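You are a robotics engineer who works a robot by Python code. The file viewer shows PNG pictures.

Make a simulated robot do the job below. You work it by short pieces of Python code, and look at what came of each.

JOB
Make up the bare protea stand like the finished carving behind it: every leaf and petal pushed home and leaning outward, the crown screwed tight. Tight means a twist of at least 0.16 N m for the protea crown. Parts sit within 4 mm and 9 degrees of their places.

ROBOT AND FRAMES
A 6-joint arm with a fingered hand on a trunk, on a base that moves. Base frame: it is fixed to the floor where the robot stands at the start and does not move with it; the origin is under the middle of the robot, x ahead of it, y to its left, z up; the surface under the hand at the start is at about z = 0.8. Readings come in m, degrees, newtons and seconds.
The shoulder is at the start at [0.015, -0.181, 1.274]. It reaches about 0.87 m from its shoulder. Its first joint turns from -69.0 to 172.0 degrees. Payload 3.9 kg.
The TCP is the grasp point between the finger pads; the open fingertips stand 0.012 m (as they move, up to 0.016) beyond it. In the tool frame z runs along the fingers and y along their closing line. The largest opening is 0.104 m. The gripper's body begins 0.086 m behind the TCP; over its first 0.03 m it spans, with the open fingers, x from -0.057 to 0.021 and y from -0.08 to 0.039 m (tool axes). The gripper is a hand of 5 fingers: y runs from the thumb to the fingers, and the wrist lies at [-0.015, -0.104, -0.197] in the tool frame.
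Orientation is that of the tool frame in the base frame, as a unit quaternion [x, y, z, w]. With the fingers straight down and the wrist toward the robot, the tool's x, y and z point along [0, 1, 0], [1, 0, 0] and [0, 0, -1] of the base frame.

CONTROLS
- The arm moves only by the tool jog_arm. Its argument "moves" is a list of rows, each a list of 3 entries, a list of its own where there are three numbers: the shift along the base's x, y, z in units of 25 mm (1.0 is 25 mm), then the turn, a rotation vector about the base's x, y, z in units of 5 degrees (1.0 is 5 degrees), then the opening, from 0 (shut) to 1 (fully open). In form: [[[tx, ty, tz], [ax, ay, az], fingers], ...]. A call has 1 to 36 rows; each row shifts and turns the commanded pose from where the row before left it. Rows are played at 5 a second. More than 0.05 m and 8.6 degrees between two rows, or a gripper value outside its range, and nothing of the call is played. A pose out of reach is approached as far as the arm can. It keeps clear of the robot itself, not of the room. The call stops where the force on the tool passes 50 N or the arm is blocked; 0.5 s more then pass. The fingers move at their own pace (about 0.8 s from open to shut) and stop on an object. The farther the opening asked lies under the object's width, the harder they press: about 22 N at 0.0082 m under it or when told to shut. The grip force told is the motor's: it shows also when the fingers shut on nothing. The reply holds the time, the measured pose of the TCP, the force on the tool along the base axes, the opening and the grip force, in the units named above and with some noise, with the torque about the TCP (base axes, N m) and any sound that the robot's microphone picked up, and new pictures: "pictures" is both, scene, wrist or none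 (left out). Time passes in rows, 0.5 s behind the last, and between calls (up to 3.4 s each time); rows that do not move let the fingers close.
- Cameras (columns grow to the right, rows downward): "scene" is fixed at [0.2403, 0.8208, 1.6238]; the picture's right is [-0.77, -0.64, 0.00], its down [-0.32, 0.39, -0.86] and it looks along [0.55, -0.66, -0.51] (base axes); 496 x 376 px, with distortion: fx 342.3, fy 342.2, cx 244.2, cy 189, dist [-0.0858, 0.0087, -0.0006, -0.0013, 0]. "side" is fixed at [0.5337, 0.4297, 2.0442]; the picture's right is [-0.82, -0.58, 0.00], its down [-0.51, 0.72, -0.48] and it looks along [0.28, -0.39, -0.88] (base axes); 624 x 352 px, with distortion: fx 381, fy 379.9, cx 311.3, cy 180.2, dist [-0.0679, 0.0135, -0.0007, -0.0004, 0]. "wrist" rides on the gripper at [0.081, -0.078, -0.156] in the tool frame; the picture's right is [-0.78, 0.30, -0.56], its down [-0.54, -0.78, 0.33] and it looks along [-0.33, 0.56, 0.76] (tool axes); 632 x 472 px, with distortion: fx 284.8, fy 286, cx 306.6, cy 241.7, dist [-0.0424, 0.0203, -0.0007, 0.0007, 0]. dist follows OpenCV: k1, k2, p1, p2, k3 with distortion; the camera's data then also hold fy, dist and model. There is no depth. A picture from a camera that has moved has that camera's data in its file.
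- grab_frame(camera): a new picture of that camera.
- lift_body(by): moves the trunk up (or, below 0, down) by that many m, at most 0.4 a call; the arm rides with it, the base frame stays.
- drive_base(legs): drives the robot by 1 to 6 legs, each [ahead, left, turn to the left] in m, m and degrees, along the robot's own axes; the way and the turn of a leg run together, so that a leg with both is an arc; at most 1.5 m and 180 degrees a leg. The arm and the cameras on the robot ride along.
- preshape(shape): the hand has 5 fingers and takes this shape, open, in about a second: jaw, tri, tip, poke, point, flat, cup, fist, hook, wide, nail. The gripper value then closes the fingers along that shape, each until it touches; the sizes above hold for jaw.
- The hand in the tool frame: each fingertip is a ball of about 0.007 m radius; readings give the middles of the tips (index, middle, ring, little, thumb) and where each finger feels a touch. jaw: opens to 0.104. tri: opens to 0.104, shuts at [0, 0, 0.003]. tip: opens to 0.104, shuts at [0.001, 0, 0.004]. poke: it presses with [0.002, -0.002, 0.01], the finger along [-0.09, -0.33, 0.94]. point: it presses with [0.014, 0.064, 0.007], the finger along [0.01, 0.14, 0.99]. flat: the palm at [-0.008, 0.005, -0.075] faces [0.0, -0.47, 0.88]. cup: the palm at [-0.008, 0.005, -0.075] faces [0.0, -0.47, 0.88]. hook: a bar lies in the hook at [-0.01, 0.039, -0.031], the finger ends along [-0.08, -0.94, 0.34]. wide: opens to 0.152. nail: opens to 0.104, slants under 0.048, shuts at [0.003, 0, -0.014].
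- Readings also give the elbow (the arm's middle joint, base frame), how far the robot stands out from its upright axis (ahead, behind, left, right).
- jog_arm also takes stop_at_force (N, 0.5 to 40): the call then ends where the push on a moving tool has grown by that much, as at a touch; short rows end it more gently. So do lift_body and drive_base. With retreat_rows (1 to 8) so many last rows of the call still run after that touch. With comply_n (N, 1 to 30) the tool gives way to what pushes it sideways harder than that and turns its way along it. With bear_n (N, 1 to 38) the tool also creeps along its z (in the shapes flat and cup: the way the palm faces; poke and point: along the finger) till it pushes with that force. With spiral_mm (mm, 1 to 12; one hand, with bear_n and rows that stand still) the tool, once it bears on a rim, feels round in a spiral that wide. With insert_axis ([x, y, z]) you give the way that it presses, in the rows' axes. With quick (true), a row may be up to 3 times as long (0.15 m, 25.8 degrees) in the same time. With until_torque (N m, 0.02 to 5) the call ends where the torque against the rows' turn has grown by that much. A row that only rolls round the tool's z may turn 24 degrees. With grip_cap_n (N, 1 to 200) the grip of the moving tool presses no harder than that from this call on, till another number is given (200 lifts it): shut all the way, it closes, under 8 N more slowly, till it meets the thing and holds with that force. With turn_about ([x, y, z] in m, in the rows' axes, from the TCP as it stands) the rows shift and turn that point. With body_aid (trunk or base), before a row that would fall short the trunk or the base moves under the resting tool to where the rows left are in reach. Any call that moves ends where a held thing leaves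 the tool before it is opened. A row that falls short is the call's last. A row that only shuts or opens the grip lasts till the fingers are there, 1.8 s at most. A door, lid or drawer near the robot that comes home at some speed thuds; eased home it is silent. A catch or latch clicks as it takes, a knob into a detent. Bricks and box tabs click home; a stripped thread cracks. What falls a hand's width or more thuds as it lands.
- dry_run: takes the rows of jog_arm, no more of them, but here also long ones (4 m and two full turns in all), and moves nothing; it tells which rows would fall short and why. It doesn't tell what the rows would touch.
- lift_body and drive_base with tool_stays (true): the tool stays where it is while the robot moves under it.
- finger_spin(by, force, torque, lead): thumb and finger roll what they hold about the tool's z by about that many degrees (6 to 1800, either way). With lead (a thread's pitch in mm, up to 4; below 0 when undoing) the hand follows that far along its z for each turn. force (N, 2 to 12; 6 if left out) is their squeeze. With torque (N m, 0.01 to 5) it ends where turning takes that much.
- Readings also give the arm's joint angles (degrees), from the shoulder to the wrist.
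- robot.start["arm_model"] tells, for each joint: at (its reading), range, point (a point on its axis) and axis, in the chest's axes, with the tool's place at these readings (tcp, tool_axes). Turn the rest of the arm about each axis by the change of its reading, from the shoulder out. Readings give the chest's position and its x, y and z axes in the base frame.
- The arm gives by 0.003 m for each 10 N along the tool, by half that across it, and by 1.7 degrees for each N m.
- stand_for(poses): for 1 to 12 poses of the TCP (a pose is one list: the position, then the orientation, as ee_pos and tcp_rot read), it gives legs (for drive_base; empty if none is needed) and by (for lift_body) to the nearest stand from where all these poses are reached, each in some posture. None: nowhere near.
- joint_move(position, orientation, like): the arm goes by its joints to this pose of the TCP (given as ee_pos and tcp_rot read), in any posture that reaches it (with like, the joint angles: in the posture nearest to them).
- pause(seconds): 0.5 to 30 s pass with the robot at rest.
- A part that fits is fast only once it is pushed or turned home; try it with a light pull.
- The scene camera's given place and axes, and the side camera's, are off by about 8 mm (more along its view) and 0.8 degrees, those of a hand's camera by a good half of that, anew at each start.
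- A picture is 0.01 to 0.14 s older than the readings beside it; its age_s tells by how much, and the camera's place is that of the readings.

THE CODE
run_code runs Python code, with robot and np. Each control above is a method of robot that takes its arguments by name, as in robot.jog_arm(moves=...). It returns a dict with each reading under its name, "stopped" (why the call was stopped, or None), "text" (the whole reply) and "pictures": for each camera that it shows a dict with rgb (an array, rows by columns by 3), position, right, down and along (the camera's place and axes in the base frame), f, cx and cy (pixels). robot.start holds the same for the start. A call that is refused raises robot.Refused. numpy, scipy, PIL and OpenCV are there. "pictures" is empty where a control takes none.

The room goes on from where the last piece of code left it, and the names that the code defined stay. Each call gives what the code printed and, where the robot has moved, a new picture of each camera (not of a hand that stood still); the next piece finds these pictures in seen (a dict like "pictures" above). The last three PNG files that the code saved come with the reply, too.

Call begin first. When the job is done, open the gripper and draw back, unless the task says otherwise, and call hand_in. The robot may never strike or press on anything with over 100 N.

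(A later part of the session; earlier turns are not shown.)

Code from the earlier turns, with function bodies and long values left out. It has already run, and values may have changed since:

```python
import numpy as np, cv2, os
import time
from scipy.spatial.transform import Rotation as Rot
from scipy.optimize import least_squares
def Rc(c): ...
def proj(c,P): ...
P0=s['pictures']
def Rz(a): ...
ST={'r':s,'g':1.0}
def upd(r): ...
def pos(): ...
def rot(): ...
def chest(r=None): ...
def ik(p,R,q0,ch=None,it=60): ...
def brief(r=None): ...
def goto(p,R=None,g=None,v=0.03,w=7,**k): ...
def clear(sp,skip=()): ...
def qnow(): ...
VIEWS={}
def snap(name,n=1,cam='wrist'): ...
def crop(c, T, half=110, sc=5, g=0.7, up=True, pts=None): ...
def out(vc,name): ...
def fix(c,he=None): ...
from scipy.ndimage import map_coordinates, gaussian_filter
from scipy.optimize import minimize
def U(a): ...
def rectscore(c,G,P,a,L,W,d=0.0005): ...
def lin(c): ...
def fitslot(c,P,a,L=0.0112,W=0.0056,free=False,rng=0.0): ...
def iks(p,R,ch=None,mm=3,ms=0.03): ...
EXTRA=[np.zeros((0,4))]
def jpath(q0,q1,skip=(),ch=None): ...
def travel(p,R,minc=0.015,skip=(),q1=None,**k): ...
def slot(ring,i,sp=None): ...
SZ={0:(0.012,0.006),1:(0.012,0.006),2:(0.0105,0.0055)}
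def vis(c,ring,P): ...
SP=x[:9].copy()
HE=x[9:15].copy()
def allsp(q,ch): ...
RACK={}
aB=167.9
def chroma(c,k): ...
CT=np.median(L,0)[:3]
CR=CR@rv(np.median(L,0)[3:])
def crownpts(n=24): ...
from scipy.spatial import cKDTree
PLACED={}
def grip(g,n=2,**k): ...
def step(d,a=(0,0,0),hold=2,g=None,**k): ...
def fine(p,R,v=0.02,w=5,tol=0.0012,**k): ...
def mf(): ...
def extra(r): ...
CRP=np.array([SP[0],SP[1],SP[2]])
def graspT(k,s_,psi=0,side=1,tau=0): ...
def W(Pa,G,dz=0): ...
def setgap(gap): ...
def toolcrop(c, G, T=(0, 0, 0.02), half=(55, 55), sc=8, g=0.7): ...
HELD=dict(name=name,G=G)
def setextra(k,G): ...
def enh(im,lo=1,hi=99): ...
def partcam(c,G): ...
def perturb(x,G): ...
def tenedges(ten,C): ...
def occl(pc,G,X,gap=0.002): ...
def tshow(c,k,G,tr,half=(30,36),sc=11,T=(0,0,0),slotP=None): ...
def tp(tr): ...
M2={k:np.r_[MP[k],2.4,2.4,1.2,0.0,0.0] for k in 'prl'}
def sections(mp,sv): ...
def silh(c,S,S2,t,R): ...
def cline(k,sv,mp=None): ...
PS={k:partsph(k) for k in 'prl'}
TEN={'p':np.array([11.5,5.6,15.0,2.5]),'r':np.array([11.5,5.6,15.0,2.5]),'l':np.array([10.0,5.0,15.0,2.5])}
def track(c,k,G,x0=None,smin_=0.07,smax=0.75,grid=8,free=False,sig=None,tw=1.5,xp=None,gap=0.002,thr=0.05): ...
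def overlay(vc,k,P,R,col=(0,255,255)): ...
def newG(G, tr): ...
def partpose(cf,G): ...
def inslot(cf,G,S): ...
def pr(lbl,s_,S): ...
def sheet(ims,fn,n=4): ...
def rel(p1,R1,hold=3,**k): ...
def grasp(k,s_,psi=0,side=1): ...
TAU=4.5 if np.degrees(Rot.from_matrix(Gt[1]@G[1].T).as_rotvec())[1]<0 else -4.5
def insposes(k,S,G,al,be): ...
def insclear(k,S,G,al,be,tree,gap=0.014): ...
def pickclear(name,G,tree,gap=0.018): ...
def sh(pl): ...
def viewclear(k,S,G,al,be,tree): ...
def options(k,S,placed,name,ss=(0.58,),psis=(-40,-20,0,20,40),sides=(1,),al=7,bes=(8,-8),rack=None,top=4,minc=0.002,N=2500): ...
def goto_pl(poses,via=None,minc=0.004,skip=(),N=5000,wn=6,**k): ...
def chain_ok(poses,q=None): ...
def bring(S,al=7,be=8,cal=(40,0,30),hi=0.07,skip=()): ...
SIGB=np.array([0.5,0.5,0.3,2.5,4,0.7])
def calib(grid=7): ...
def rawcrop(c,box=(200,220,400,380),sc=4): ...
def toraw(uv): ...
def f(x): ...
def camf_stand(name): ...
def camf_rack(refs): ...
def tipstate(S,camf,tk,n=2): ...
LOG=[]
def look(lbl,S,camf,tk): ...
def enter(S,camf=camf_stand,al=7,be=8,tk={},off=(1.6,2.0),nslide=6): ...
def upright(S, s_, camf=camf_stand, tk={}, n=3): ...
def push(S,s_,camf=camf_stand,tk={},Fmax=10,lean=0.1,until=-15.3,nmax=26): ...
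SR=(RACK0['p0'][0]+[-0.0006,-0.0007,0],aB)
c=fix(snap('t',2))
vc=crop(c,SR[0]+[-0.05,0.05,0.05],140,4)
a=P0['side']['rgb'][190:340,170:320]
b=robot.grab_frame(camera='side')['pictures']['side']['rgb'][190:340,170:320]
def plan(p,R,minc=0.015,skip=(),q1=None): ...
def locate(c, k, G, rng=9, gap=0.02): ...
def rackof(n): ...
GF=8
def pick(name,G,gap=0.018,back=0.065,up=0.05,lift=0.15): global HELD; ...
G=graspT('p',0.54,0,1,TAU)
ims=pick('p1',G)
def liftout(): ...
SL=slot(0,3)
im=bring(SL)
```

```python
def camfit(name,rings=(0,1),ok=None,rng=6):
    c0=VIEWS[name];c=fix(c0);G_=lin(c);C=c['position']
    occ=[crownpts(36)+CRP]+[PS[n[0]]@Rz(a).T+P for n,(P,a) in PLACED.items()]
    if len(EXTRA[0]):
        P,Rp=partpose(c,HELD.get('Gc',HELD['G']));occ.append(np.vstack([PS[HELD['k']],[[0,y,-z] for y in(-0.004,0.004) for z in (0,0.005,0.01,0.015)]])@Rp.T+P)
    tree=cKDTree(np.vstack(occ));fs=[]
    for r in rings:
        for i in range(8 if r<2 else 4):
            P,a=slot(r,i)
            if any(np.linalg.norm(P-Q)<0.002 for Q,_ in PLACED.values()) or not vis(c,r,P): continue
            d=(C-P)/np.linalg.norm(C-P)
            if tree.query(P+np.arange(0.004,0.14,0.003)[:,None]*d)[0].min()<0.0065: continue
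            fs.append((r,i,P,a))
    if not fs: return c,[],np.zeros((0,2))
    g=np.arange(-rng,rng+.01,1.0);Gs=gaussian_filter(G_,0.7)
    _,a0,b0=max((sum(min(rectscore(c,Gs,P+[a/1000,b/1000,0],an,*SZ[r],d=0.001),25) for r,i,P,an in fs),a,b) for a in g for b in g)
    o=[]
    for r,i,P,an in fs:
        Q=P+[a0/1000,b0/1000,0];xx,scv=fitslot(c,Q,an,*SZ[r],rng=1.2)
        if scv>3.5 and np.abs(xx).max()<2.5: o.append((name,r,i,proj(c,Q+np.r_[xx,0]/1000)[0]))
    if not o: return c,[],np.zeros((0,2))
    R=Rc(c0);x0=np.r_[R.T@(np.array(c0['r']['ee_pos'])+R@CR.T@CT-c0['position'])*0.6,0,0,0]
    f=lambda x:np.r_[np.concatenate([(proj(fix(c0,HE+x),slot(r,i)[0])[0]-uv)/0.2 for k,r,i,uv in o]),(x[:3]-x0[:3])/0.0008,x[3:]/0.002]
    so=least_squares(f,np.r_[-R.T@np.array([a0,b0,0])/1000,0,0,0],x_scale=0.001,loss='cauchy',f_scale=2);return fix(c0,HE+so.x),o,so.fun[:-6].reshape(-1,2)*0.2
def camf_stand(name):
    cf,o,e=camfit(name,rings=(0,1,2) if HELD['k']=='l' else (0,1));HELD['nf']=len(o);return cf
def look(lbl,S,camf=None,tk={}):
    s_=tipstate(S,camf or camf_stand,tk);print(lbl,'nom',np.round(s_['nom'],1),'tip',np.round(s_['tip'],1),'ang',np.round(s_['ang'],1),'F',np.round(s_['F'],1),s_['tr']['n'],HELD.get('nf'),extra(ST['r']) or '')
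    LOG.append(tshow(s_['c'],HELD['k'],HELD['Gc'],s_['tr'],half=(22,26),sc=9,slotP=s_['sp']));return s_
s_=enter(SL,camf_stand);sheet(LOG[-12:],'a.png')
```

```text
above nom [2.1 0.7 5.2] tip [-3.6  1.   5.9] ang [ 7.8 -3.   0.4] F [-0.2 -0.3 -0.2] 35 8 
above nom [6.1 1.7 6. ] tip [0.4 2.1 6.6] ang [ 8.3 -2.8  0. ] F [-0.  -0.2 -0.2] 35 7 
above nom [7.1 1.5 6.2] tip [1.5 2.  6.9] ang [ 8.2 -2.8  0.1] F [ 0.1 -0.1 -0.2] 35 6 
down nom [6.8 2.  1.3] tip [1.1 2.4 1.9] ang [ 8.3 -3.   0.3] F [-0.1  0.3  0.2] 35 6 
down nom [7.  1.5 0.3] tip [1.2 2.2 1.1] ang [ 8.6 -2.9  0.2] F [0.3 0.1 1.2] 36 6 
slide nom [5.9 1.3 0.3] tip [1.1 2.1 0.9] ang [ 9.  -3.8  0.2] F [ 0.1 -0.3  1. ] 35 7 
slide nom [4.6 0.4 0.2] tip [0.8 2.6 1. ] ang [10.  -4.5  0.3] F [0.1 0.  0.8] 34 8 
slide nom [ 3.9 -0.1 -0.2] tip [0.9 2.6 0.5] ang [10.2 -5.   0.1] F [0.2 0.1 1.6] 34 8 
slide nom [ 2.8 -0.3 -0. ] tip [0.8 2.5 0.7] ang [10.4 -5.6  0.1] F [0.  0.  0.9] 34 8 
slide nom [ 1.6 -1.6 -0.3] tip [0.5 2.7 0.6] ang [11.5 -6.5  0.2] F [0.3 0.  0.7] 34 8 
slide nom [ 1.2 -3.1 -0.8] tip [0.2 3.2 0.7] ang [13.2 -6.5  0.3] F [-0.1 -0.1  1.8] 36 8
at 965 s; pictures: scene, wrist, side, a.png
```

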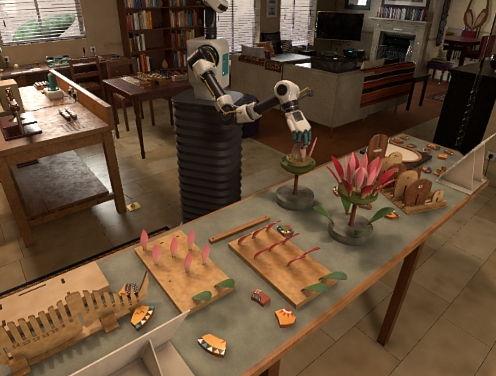

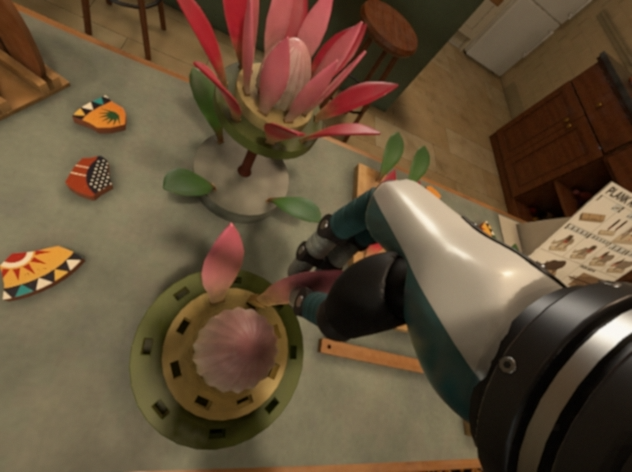

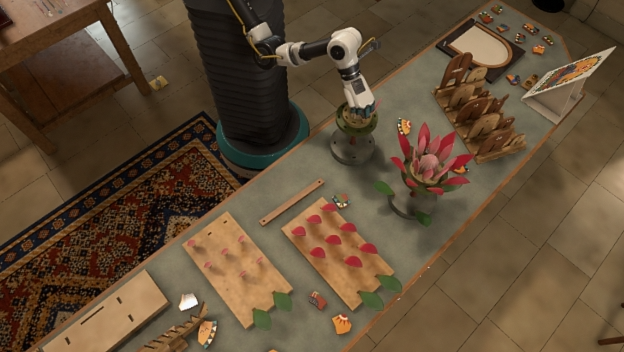

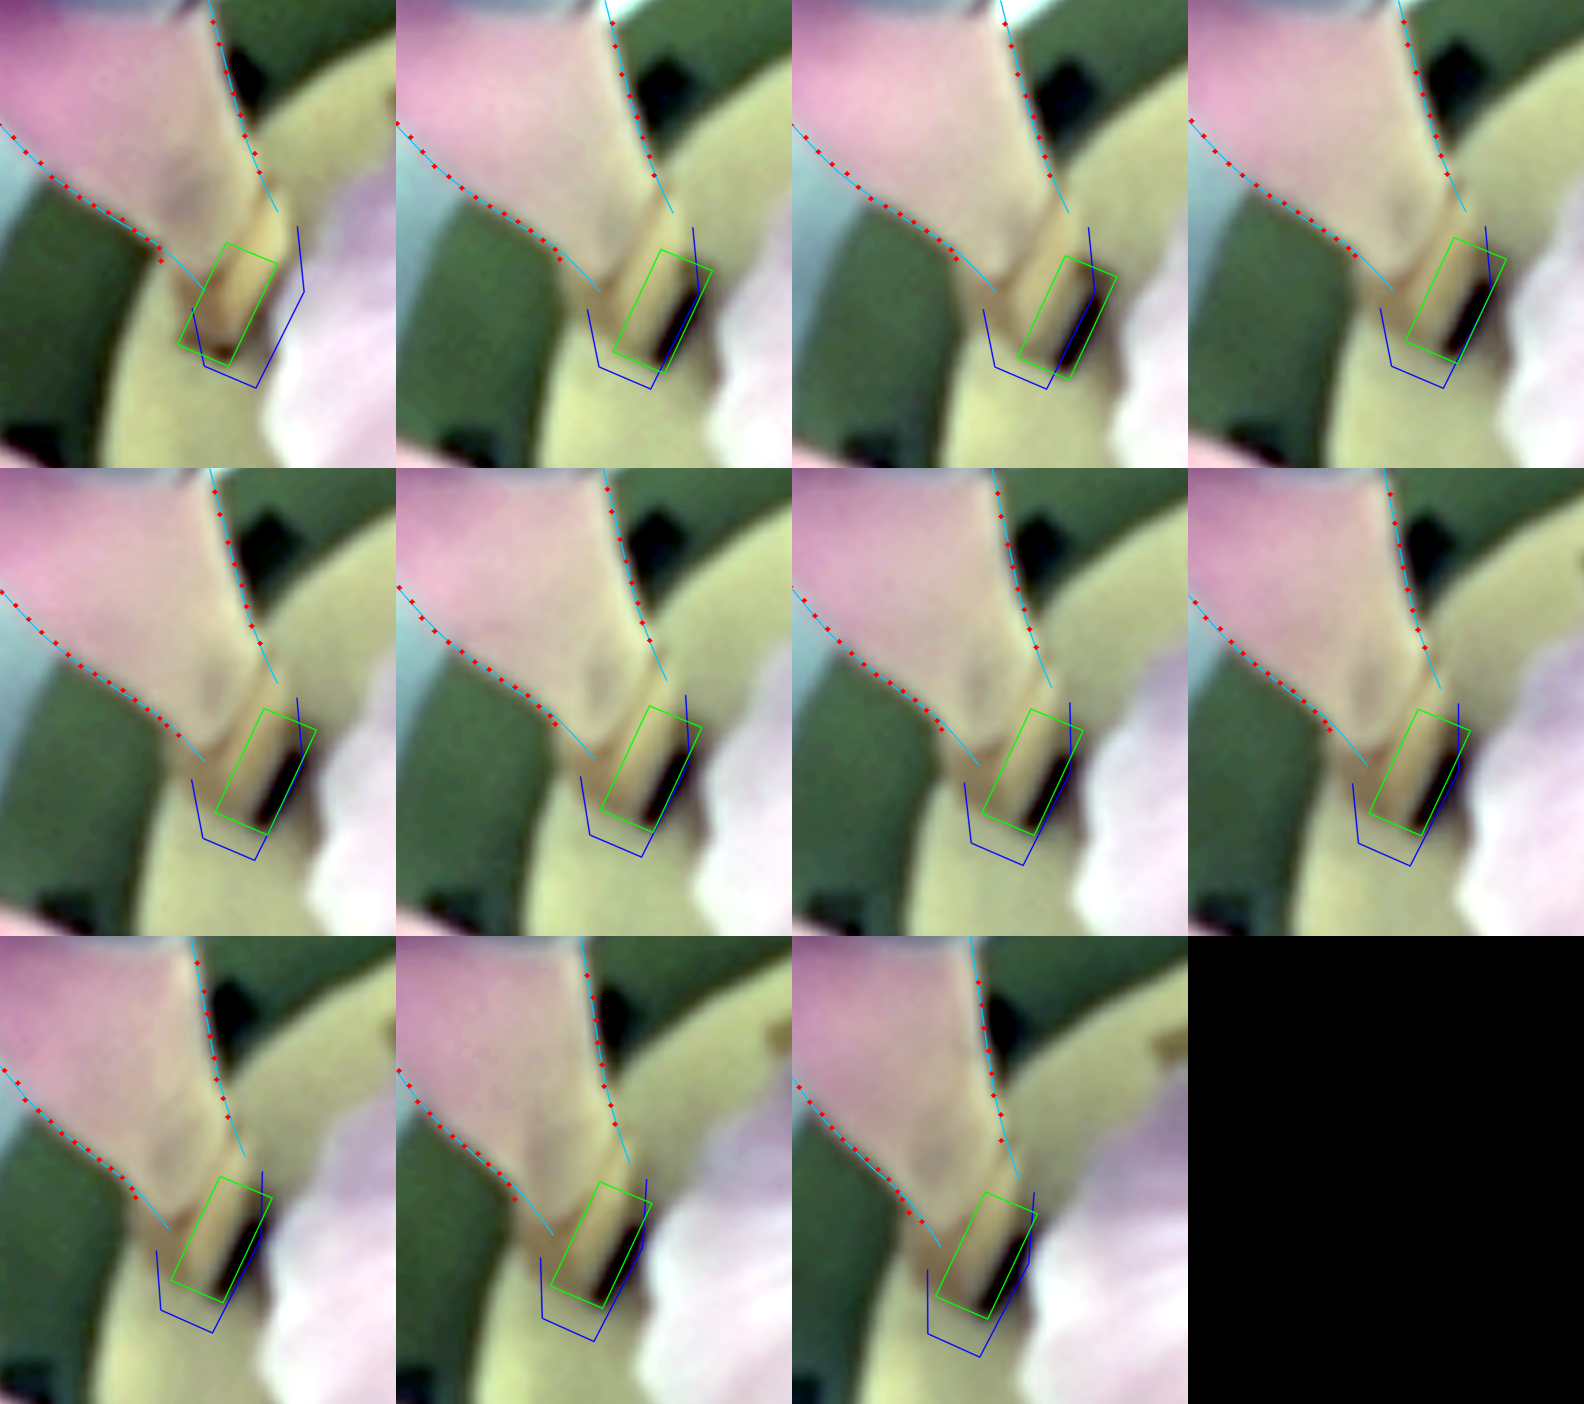

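```python
KEEP=[(VIEWS['i1'],camf_stand('i1'))]
step((0,0,5),hold=2)
SSP=4
def regionfit(c,cf,k,G,S,x0,span=4.0,stepmm=0.7,wprior=0.0,extra_slots=True):
    pc=partcam(c,G);L,Wd,H,top=TEN[k]/1000;C=pc['position'];sx,sy=np.sign(C[0]),np.sign(C[1]);v=lambda a,b,z:np.array([a*sx*Wd/2,b*sy*L/2,z])
    faces=[np.array([v(1,1,top),v(1,-1,top),v(1,-1,-H),v(1,1,-H)]),np.array([v(1,1,top),v(-1,1,top),v(-1,1,-H),v(1,1,-H)]),np.array([v(1,1,top),v(1,-1,top),v(-1,-1,top),v(-1,1,top)])]
    Sx=sections(M2[k],np.linspace(0.0,0.3,7));n=len(Sx)//2;bl=[np.vstack([Sx[i],Sx[i+1],Sx[n+i],Sx[n+i+1]])[::2] for i in range(n-1)]
    t0,R0=perturb(x0,G);box=np.vstack(faces);u0=proj(pc,box@R0.T+t0);cen=u0.mean(0);hw=19;o=np.round(cen-hw).astype(int);N=2*hw
    Pp,Rp=partpose(cf,G);Ra=Rz(S[1])
    def ras(polys):
        m=np.zeros((N*SSP,N*SSP),np.uint8)
        for uv in polys: cv2.fillConvexPoly(m,cv2.convexHull((((uv-o)+0.5)*SSP*8-4).astype(np.int32)),1,8,3)
        return m.astype(np.float32)
    def dn(m): return cv2.GaussianBlur(cv2.resize(m,(N,N),interpolation=cv2.INTER_AREA),(0,0),0.85)
    Ls,Ws=SZ['prl'.index(k)];ms=ras([proj(cf,np.array([[a*Ws/2,b*Ls/2,0] for a in(1,-1) for b in(1,-1)])@Ra.T+S[0])])
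    others=[]
    if abs(S[0][2]-SP[2])<0.002: others=[1-ras([proj(cf,np.array([np.array([SP[0],SP[1],SP[2]])+0.0505*U(a) for a in range(0,360,10)]))]),ras([proj(cf,crownpts(24)+CRP)])]
    elif abs(S[0][2]-SP[3])<0.002: others=[1-ras([proj(cf,np.array([np.array([SP[0],SP[1],SP[3]])+0.074*U(a) for a in range(0,360,10)]))]),ras([proj(cf,np.array([np.array([SP[0],SP[1],z])+0.0505*U(a) for a in range(0,360,10) for z in (SP[2],SP[3])]))])]
    elif abs(S[0][2]-SP[7])<0.002: others=[1-ras([proj(cf,np.array([np.array([SP[0],SP[1],SP[7]])+0.08*U(a) for a in range(0,360,10)]))])]
    win=cv2.dilate((dn(ras([u0]))>0.5).astype(np.uint8),cv2.getStructuringElement(cv2.MORPH_ELLIPSE,(13,13)))>0
    Y=c['rgb'][o[1]:o[1]+N,o[0]:o[0]+N].astype(float)[win];Y=np.c_[Y.mean(1),1.6*(Y[:,0]-Y[:,1]),1.2*(Y[:,1]-Y[:,2])]
    gy,gx=np.mgrid[:N,:N];gx=(gx[win]-hw)/10;gy=(gy[win]-hw)/10
    lev=np.linalg.norm(G[0]-[0,0,-H]);ax=(G[0]-[0,0,-H])/lev;ey=np.array([0,1.,0]);nn=np.cross(ey,ax)
    def mk(d): return x0+np.r_[0,0,0,np.degrees((-d[0]/ax[2]*ey+d[1]*nn)/1000/lev)]
    def cost(d,ret=False):
        t,R=perturb(mk(d),G);cut=lambda X:X
        def pj(X):
            X=X@R.T+t;Xw=X@Rp.T+Pp;Xw[:,2]=np.maximum(Xw[:,2],S[0][2]-0.0015);return proj(pc,(Xw-Pp)@Rp)
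        mb=ras([proj(pc,b@R.T+t) for b in bl]);left=1-mb;cols=[]
        b=dn(mb)[win];cols+=[b,b*gx,b*gy]
        for f in faces: m=ras([pj(f)])*left;left=left-m;cols.append(dn(m)[win])
        for m in others: m=m*left;left=left-m;b=dn(m)[win];cols+=[b,b*gx,b*gy]
        m=ms*left;left=left-m;cols.append(dn(m)[win]);b=dn(left)[win];cols+=[b,b*gx,b*gy,b*gx*gy,b*gx*gx,b*gy*gy]
        A=np.array(cols).T;w=np.linalg.solve(A.T@A+0.02*np.eye(A.shape[1]),A.T@(Y-Y.mean(0)));e=Y-Y.mean(0)-A@w
        return np.log(np.sqrt((e**2).sum(1)+4).mean())+wprior*(d@d)
    g=np.arange(-span,span+.01,stepmm);cs=sorted((cost(np.array([a,b])),a,b) for a in g for b in g)
    so=minimize(cost,cs[0][1:],method='Nelder-Mead',options=dict(xatol=0.05,fatol=1e-4,initial_simplex=np.array(cs[0][1:])+np.array([[0,0],[0.35,0],[0,0.35]])))
    alt=next((x[0] for x in cs if np.hypot(x[1]-so.x[0],x[2]-so.x[1])>1.6),9)
    x=mk(so.x);t,R=perturb(x,G)
    return dict(x=x,t=t,R=R,ten=TEN[k],n=0,nt=0,rms=float(np.exp(so.fun)),conf=alt-so.fun,d=so.x,tip=(t+R@[0,0,-H]+[0,0,H])*1000,tg=np.zeros((0,2)),pc=pc)
def draw(vc,pts,col=(0,255,255),r=1):
    if not len(pts): return
    for u,v in proj(vc,pts):
        if abs(u)<5000 and abs(v)<5000: cv2.circle(vc['rgb'],(int(round(u*16)),int(round(v*16))),r*16,col,-1,cv2.LINE_AA,4)
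c=snap('i1',3);KEEP.append((c,camf_stand('i1')));KEEP.append((VIEWS['cal'],camf_stand('cal')));Gc=HELD['Gc'];ims=[];t0=time.time()
for c,cf in KEEP:
    tb=track(c,'p',Gc,grid=5,sig=SIGB,tw=0);tr=regionfit(c,cf,'p',Gc,SL,tb['x'],span=5);print(np.round(tb['tip'],1),np.round(tr['tip'],1),tr['rms'],tr['conf'])
    ims.append(tshow(c,'p',Gc,tr,half=(22,26),sc=11,slotP=inslot(cf,Gc,SL)))
print(time.time()-t0);out(np.hstack(ims),'a.png')
```

```text
[-2.5  7.9  1.2] [0.2 4.4 0.3] 6.324581326411834 0.03812429266864448
[-5.   4.8  1.4] [-0.7  0.5  0.2] 5.508639847825018 0.06861933960556899
[-1.6  1.5  0.5] [ 0.4 -0.   0.1] 4.281097651235621 0.2738466672714479
3.444958448410034
at 965 s; pictures: scene, wrist, side, a.png
```

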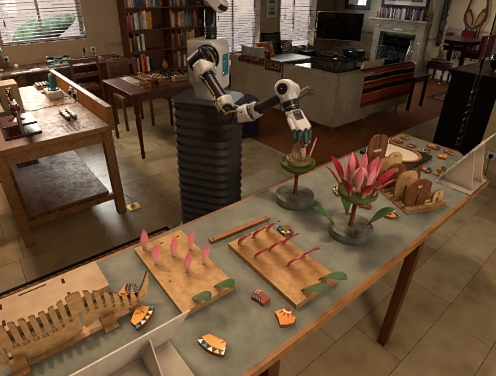

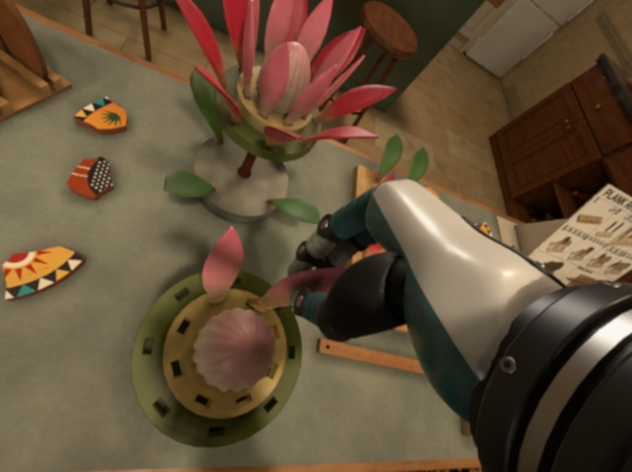

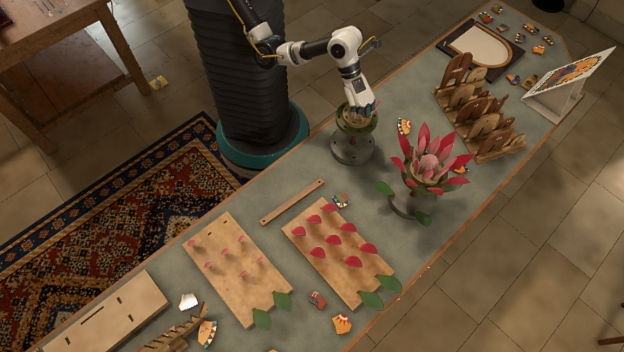

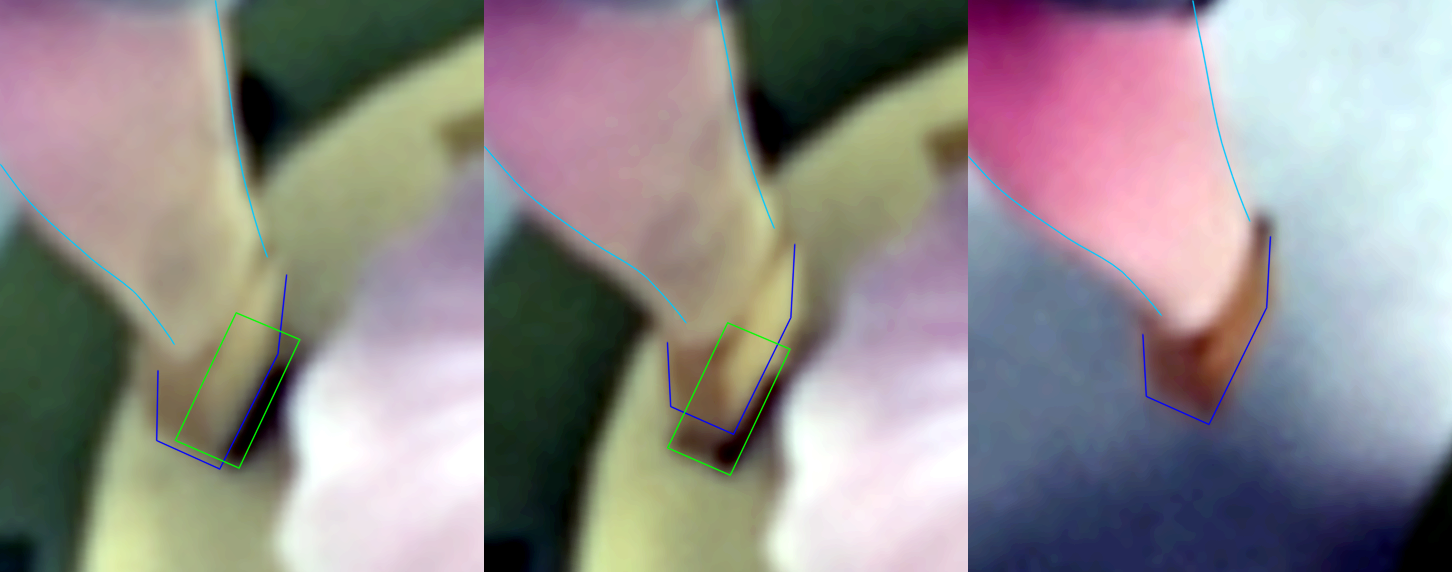

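```python
import inspect
def tipstate(S,camf,tk,n=2,span=3.5):
    k,G=HELD['k'],HELD['Gc'];c=snap('i1',n);cf=camf('i1');P,Rp=partpose(cf,G);Ra=Rz(S[1]);H=TEN[k][2]/1000
    nom=Ra.T@(P+Rp@[0,0,-H]-S[0])*1000
    tb=track(c,k,G,x0=HELD.get('xb'),**{**dict(grid=3,sig=SIGB,tw=0),**tk});HELD['xb']=tb['x']
    tipb=Ra.T@(P+Rp@(tb['t']+tb['R']@[0,0,-H]-HELD['bias']/1000)-S[0])*1000
    tr=regionfit(c,cf,k,G,S,tb['x']*[1,1,1,1,0.5,1],span=span+0.7)
    tip=Ra.T@(P+Rp@(tr['t']+tr['R']@[0,0,-H])-S[0])*1000;ang=np.degrees(Rot.from_matrix(Ra.T@Rp@tr['R']).as_rotvec())
    tr['n']=tb['n'];cam=Ra.T@(cf['position']-S[0])
    return dict(c=c,cf=cf,nom=nom,tip=tip,tipb=tipb,ang=ang,tr=tr,sp=inslot(cf,G,S),F=Ra.T@mf(),cam=cam)
def look(lbl,S,camf=None,tk={},n=2):
    s_=tipstate(S,camf or camf_stand,tk,n);print(lbl,'nom',np.round(s_['nom'],1),'tip',np.round(s_['tip'],1),'tipb',np.round(s_['tipb'],1),'ang',np.round(s_['ang'],1),'F',np.round(s_['F'],1),'conf',round(s_['tr']['conf'],3),HELD.get('nf'),extra(ST['r']) or '')
    a=tshow(s_['c'],HELD['k'],HELD['Gc'],s_['tr'],half=(18,22),sc=10,slotP=s_['sp'],T=(0,0,-0.008))
    b=enh(toolcrop(s_['c'],HELD['Gc'],T=(0,0,-0.008),half=(18,22),sc=10)['rgb'])
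    LOG.append(np.vstack([a,b]));return s_
import time
LOG.clear();t0=time.time()
upd(robot.pause(seconds=0.5))
for i in range(2): s1=look('now',SL,n=3)
print(time.time()-t0,s1['cam'])
sheet(LOG,'a.png',2)
out(cv2.resize(s1['c']['rgb'],None,fx=2,fy=2,interpolation=cv2.INTER_CUBIC),'b.png')
```

```text
now nom [ 0.7 -2.5  4.4] tip [ 0.  -1.6  4.6] tipb [-2.6  0.5  5.2] ang [ 9.2 -6.5  1. ] F [-0.1  0.   0. ] conf 0.032 8 
now nom [ 0.7 -2.5  4.4] tip [-0.  -1.5  4.7] tipb [-2.6  0.5  5.3] ang [ 9.3 -6.4  1. ] F [-0.1  0.   0. ] conf 0.064 8 
15.438047647476196 [-0.0671  0.0408  0.2557]
at 966 s; pictures: scene, wrist, side, a.png, b.png
```

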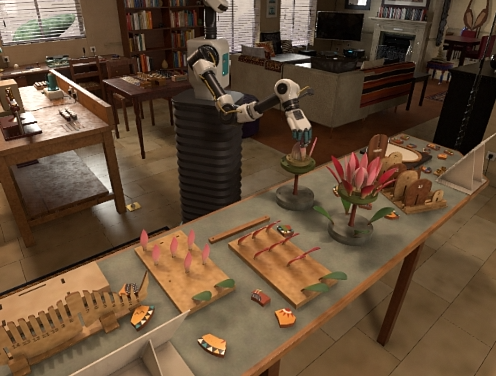

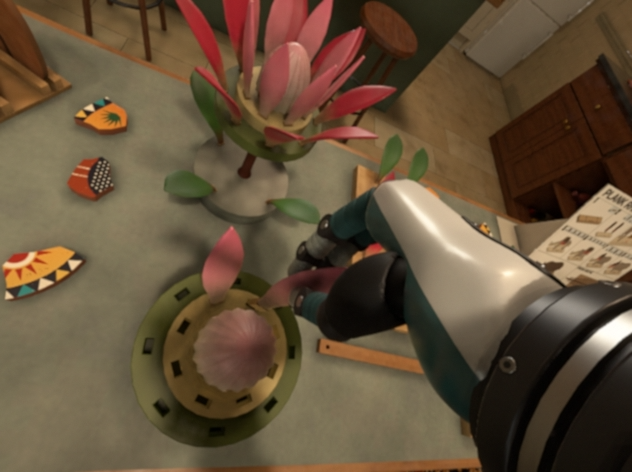

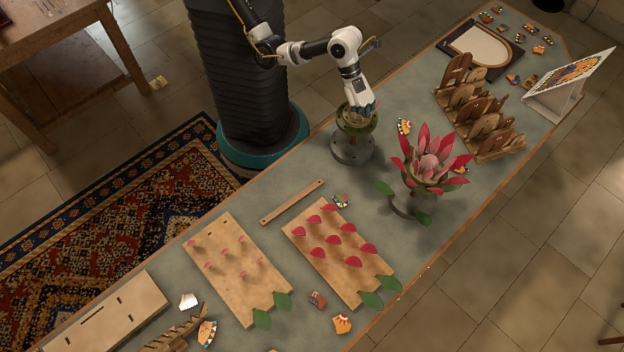

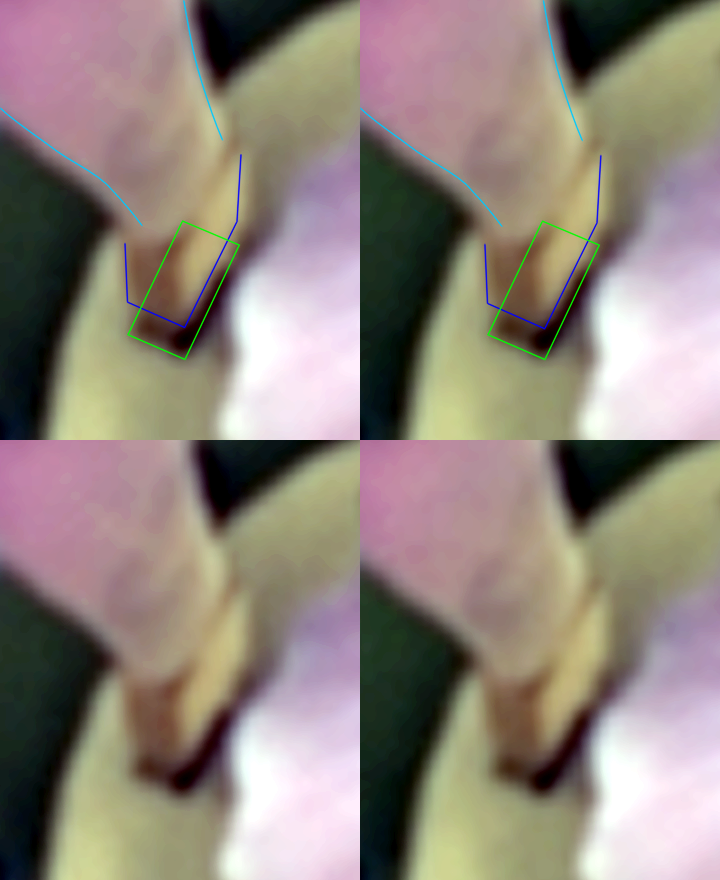

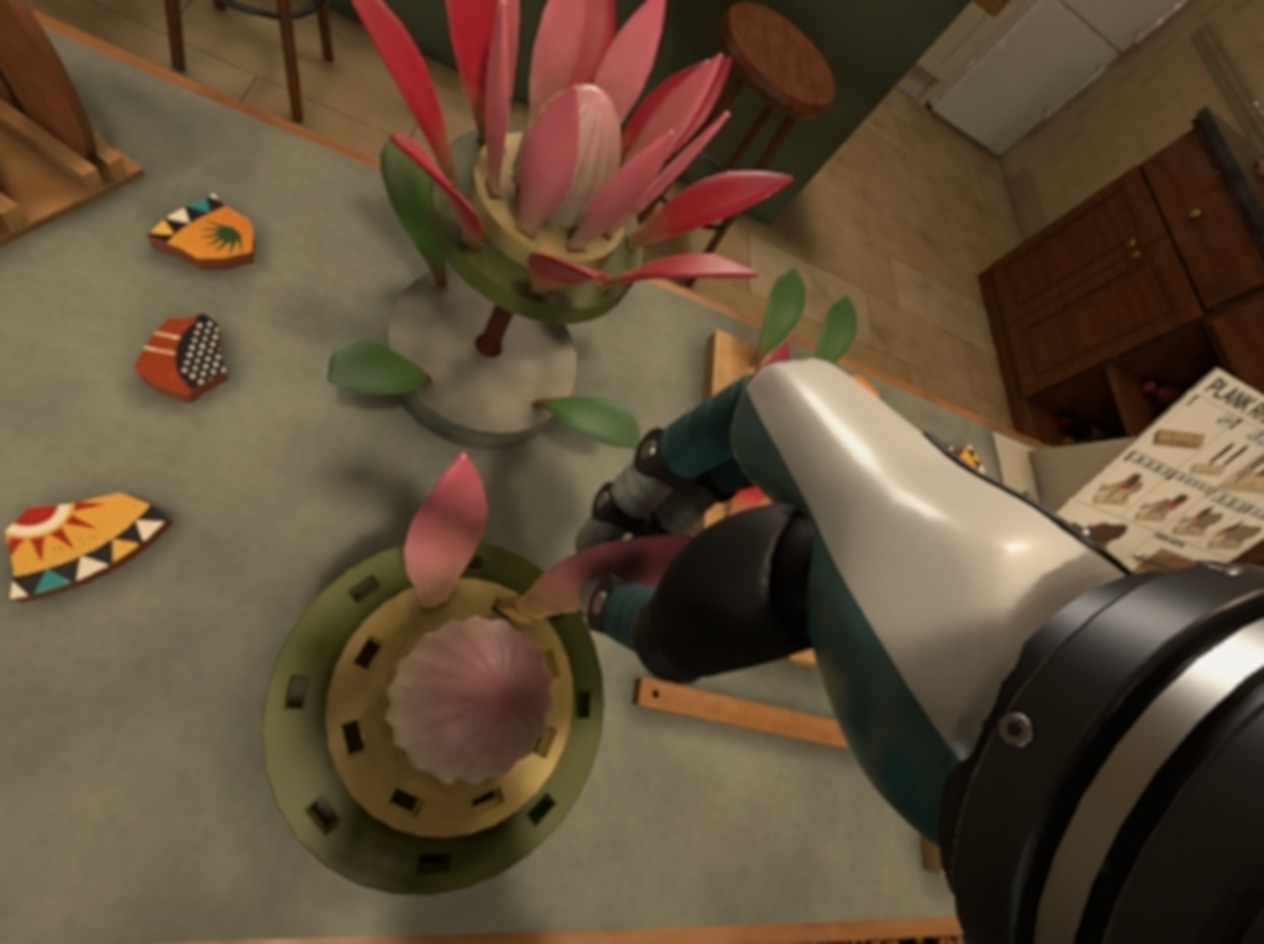

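```python
LOG.clear();Ra_=Rz(SL[1])
step(Ra_@[0.3,1.9,-1.8],hold=3);s1=look('a',SL,n=3)
e=np.array([0.4,0.4])-s1['tip'][:2]
step(Ra_@np.r_[e*0.7,-(s1['tip'][2]-1.6)],hold=3);s1=look('b',SL,n=3)
sheet(LOG,'a.png',2)
```

```text
a nom [ 2.4 -1.4  2.3] tip [0.9 1.5 2.9] tipb [-0.   2.3  3.2] ang [10.8 -6.1  0.8] F [ 0.1  0.2 -0.2] conf 0.062 8 
b nom [ 1.9 -2.9  1.8] tip [0.7 1.2 2.7] tipb [0.7 1.1 2.6] ang [11.7 -6.2  0.7] F [0.1 0.  0.1] conf 0.039 8
at 968 s; pictures: scene, wrist, side, a.png
```

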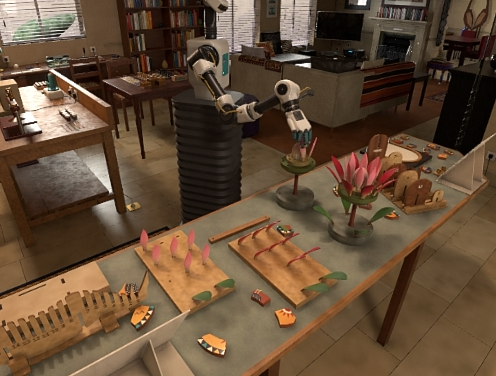

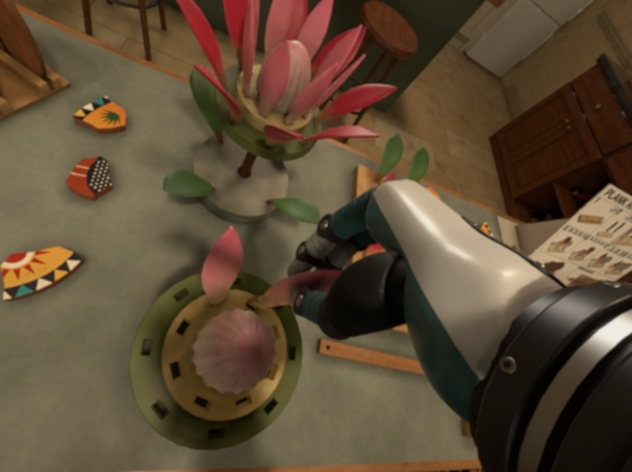

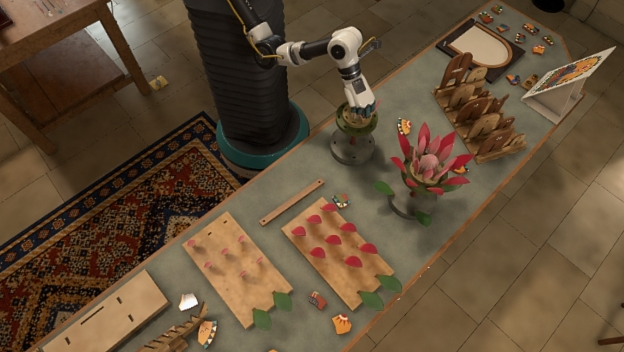

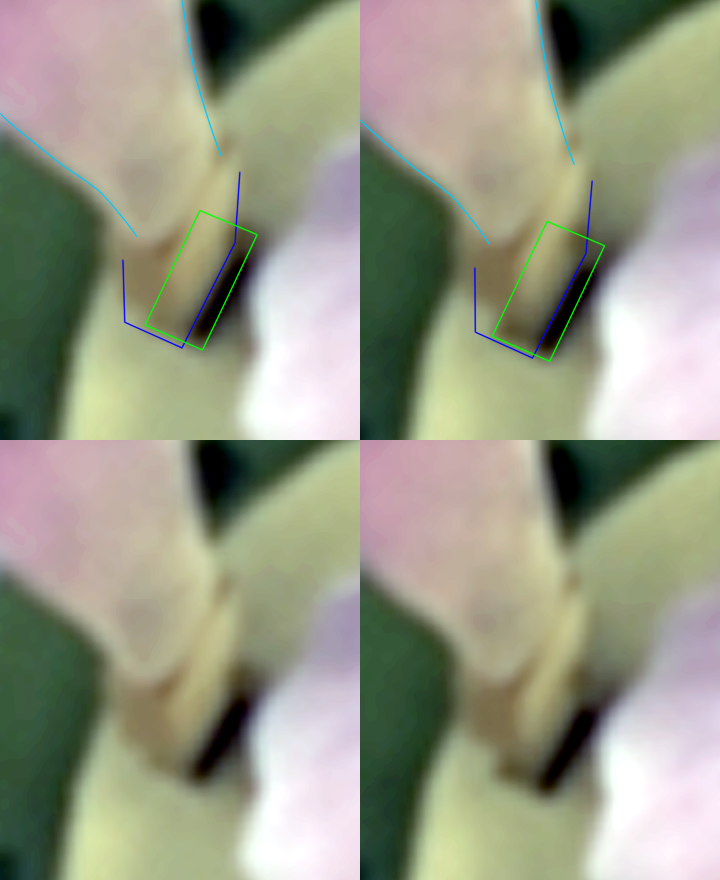

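```python
c=snap('i2',8)
ims=[]
for nm in ('cal','i2'):
    v_=toolcrop(VIEWS[nm],HELD['Gc'],T=(0,0,-0.006),half=(18,22),sc=16);ims.append(v_['rgb'])
sheet([enh(i) for i in ims],'a.png',2)
# raw pixels
cf=camf_stand('i2');u=proj(cf,SL[0])[0].round().astype(int);print(u)
raw=c['rgb'][u[1]-16:u[1]+12,u[0]-14:u[0]+22]
out(cv2.resize((np.clip(raw/raw.max(),0,1)**0.8*255).astype(np.uint8),None,fx=26,fy=26,interpolation=cv2.INTER_NEAREST),'b.png')
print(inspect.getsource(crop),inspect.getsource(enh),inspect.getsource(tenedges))
```

```text
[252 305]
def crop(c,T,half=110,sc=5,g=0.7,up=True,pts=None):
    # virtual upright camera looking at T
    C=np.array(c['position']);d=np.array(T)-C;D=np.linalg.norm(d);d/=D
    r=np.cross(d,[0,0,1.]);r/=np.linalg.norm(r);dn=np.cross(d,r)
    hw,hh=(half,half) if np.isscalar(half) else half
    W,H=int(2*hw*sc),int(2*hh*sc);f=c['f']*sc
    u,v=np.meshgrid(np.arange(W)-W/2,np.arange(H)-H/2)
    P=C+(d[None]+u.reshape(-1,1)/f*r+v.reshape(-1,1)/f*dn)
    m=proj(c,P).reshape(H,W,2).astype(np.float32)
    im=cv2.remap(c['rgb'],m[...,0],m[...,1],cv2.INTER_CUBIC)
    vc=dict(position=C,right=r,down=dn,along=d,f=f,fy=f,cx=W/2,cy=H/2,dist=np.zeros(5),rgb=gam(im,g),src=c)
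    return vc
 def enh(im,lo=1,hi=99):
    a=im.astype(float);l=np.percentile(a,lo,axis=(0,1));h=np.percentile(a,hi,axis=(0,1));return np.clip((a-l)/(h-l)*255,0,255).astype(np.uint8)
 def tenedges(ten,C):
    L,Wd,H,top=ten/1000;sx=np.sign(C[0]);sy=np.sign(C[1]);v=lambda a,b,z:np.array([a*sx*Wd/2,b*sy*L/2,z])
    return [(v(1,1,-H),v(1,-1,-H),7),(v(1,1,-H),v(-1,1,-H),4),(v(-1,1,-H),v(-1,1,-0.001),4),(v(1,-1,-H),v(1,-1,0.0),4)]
at 968 s; pictures: a.png, b.png
```

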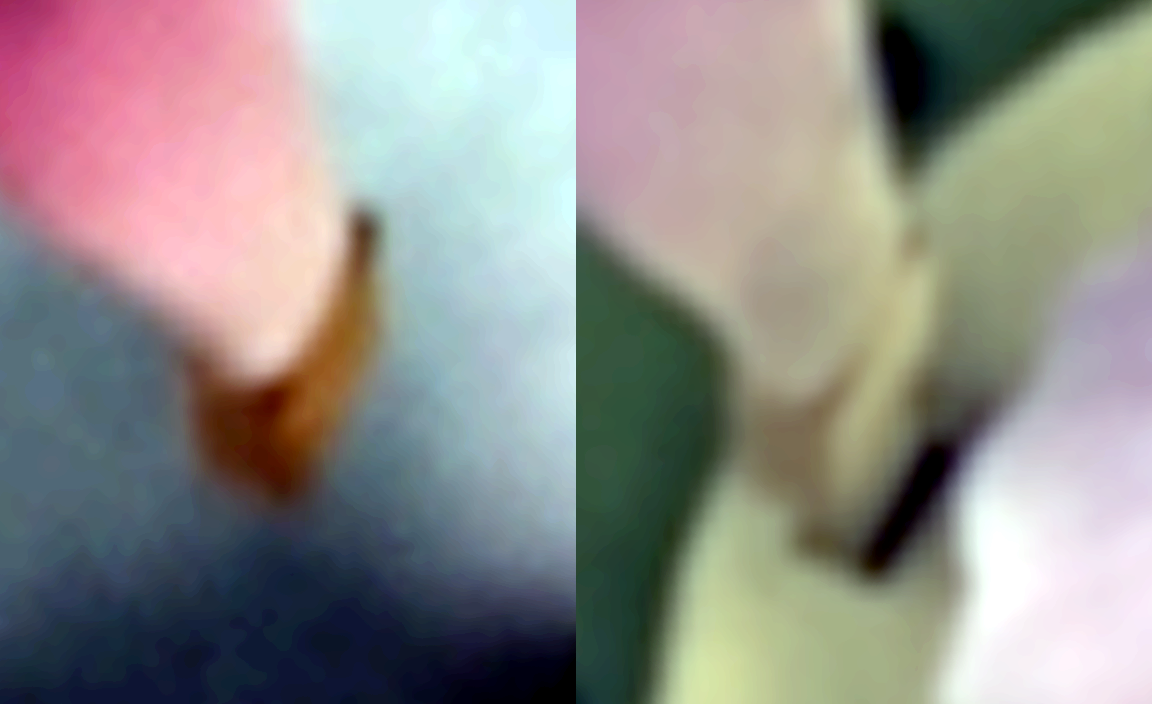

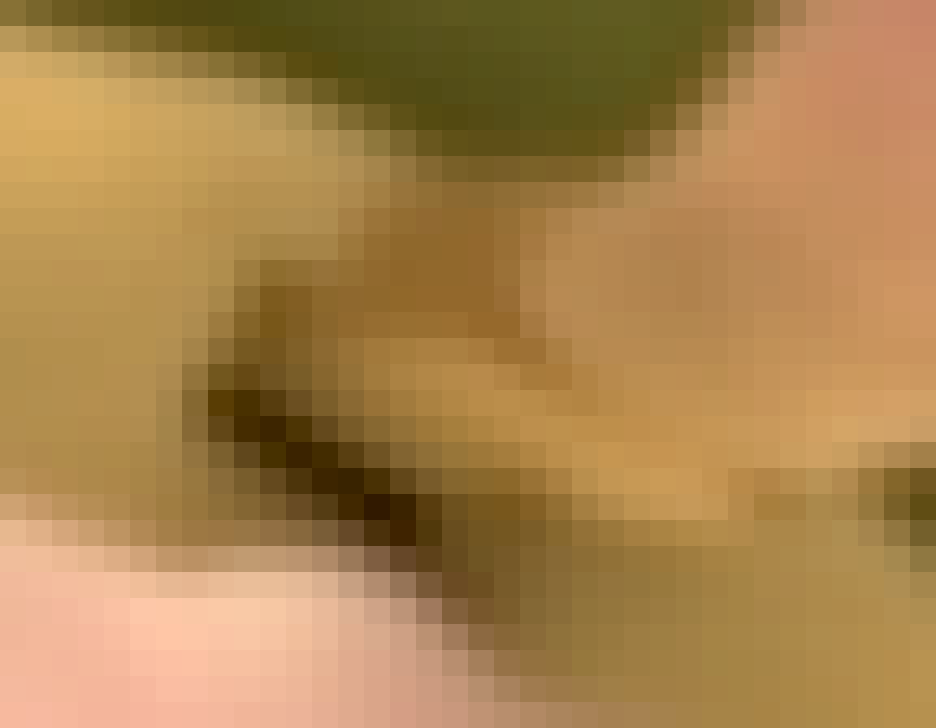

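```python
def lfeat(c):
    I=gaussian_filter(c['rgb'].astype(float),(0.5,0.5,0))+6;Lg=np.log(I)
    return np.stack([Lg[...,0]-Lg[...,2],2*(Lg[...,0]-Lg[...,1]),Lg.mean(2)],-1)
def maketpl(c,k,G,smax=0.2,er=1.0):
    # pixels inside the outline of the blade's base and the tenon, with their points on the part
    pc=partcam(c,G);L_,Wd,H,top=TEN[k]/1000
    box=np.array([[a*Wd/2,b*L_/2,z] for a in(1,-1) for b in(1,-1) for z in(top,-H*0.75)])
    Sx=sections(M2[k],np.linspace(0.0,smax,9));n=len(Sx)//2;polys=[proj(pc,box)]+[proj(pc,np.vstack([Sx[i],Sx[i+1],Sx[n+i],Sx[n+i+1]])) for i in range(n-1)]
    m=np.zeros((472*4,632*4),np.uint8)
    for uv in polys: cv2.fillConvexPoly(m,cv2.convexHull(((uv+0.5)*32-4).astype(np.int32)),1,8,3)
    dt=cv2.distanceTransform(m,cv2.DIST_L2,3)[2::4,2::4]/4;v,u=np.nonzero(dt>er);uv=np.c_[u,v].astype(float)
    cl=np.vstack([np.c_[0*np.arange(-12,0.),0*np.arange(-12,0.),np.arange(-12,0.)/1000],cline(k,np.linspace(0,smax,25))[0]])
    j=cKDTree(proj(pc,cl)).query(uv)[1];X=cl[j];ok=~occl(pc,G,X,0.002);uv,X=uv[ok],X[ok];F=lfeat(c)
    w=np.exp(-(np.linalg.norm(uv-proj(pc,np.array([[0,0,0.001]])),axis=1)/11)**2)*np.clip(dt[v,u][ok]-er+0.4,0,1)
    return dict(uv=uv,X=X,F=F[uv[:,1].astype(int),uv[:,0].astype(int)],w=w,pc=pc,u0=proj(pc,X))
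def dof2(k,G):
    H=TEN[k][2]/1000;lev=np.linalg.norm(G[0]-[0,0,-H]);ax=(G[0]-[0,0,-H])/lev;ey=np.array([0,1.,0]);nn=np.cross(ey,ax)
    return lambda d:np.r_[0,0,0,np.degrees((-d[0]/ax[2]*ey+d[1]*nn)/1000/lev)]
def tplcost(T,F,t,R,wl=0.5):
    uv=T['uv']+proj(T['pc'],T['X']@R.T+t)-T['u0'];Y=np.stack([map_coordinates(F[...,i],uv.T[::-1],order=1) for i in range(3)],-1);sw=np.sqrt(T['w'])[:,None]
    A=np.c_[np.ones(len(uv)),(T['uv']-T['uv'].mean(0))/10]*sw;Q=np.linalg.qr(A)[0];hp=lambda Z:Z*sw-Q@(Q.T@(Z*sw));a,b=hp(Y),hp(T['F'])
    cc=(a*b).sum(0)/np.sqrt((a*a).sum(0)*(b*b).sum(0));return cc
def tplfit(c,k,G,T,span=7,wl=(1,0.5,0.5),show=False):
    F=lfeat(c);mk=dof2(k,G);wl=np.array(wl)/sum(wl);g=np.arange(-span,span+.01,0.7)
    CC=np.array([[tplcost(T,F,*perturb(mk([a,b]),G)) for b in g] for a in g]);M=CC@wl;i,j=np.unravel_index(M.argmax(),M.shape)
    so=minimize(lambda d:-tplcost(T,F,*perturb(mk(d),G))@wl,[g[i],g[j]],method='Nelder-Mead',options=dict(xatol=0.03,fatol=1e-5,initial_simplex=np.array([g[i],g[j]])+np.array([[0,0],[0.35,0],[0,0.35]])))
    if show:
        for q in range(3): i,j=np.unravel_index(CC[...,q].argmax(),M.shape);print('  ch',q,round(g[i],1),round(g[j],1),round(CC[i,j,q],2),end='')
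    return so.x,-so.fun
TP=maketpl(VIEWS['cal'],'p',HELD['Gc']);print(len(TP['uv']))
for nm in ('cal','i1','i2'):
    t0=time.time();print(nm,tplfit(VIEWS[nm],'p',HELD['Gc'],TP,show=True),round(time.time()-t0,1))
ims=[]
for nm in ('cal','i2'):
    F_=lfeat(VIEWS[nm]);u=proj(TP['pc'],np.array([[0,0,0.003]]))[0].round().astype(int)
    for q in range(3):
        a=F_[u[1]-18:u[1]+18,u[0]-20:u[0]+20,q];lo,hi=np.percentile(TP['F'][:,q],[1,99]);lo,hi=lo-(hi-lo)*0.5,hi+(hi-lo)*0.5
        im=cv2.resize((np.clip((a-lo)/(hi-lo),0,1)*255).astype(np.uint8),None,fx=10,fy=10,interpolation=cv2.INTER_CUBIC);im=np.dstack([im]*3).copy()
        if q==2:
            for p_ in TP['uv']: cv2.circle(im,(int((p_[0]-u[0]+20.5)*10),int((p_[1]-u[1]+18.5)*10)),1,(255,0,0),-1)
        ims.append(im)
sheet(ims,'a.png',3)
```

```text
324
  ch 0 0.0 0.0 1.0  ch 1 0.0 0.0 1.0  ch 2 0.0 0.0 1.0cal (array([0., 0.]), np.float64(0.9999999999999999)) 0.5
  ch 0 2.1 2.8 0.8  ch 1 2.1 1.4 0.87  ch 2 2.1 2.1 0.67i1 (array([2.2612, 2.3005]), np.float64(0.7860741071385144)) 0.4
  ch 0 2.1 2.1 0.81  ch 1 2.1 1.4 0.87  ch 2 2.1 2.1 0.68i2 (array([2.2997, 2.2536]), np.float64(0.7936716911801714)) 0.4
at 968 s; pictures: a.png
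```

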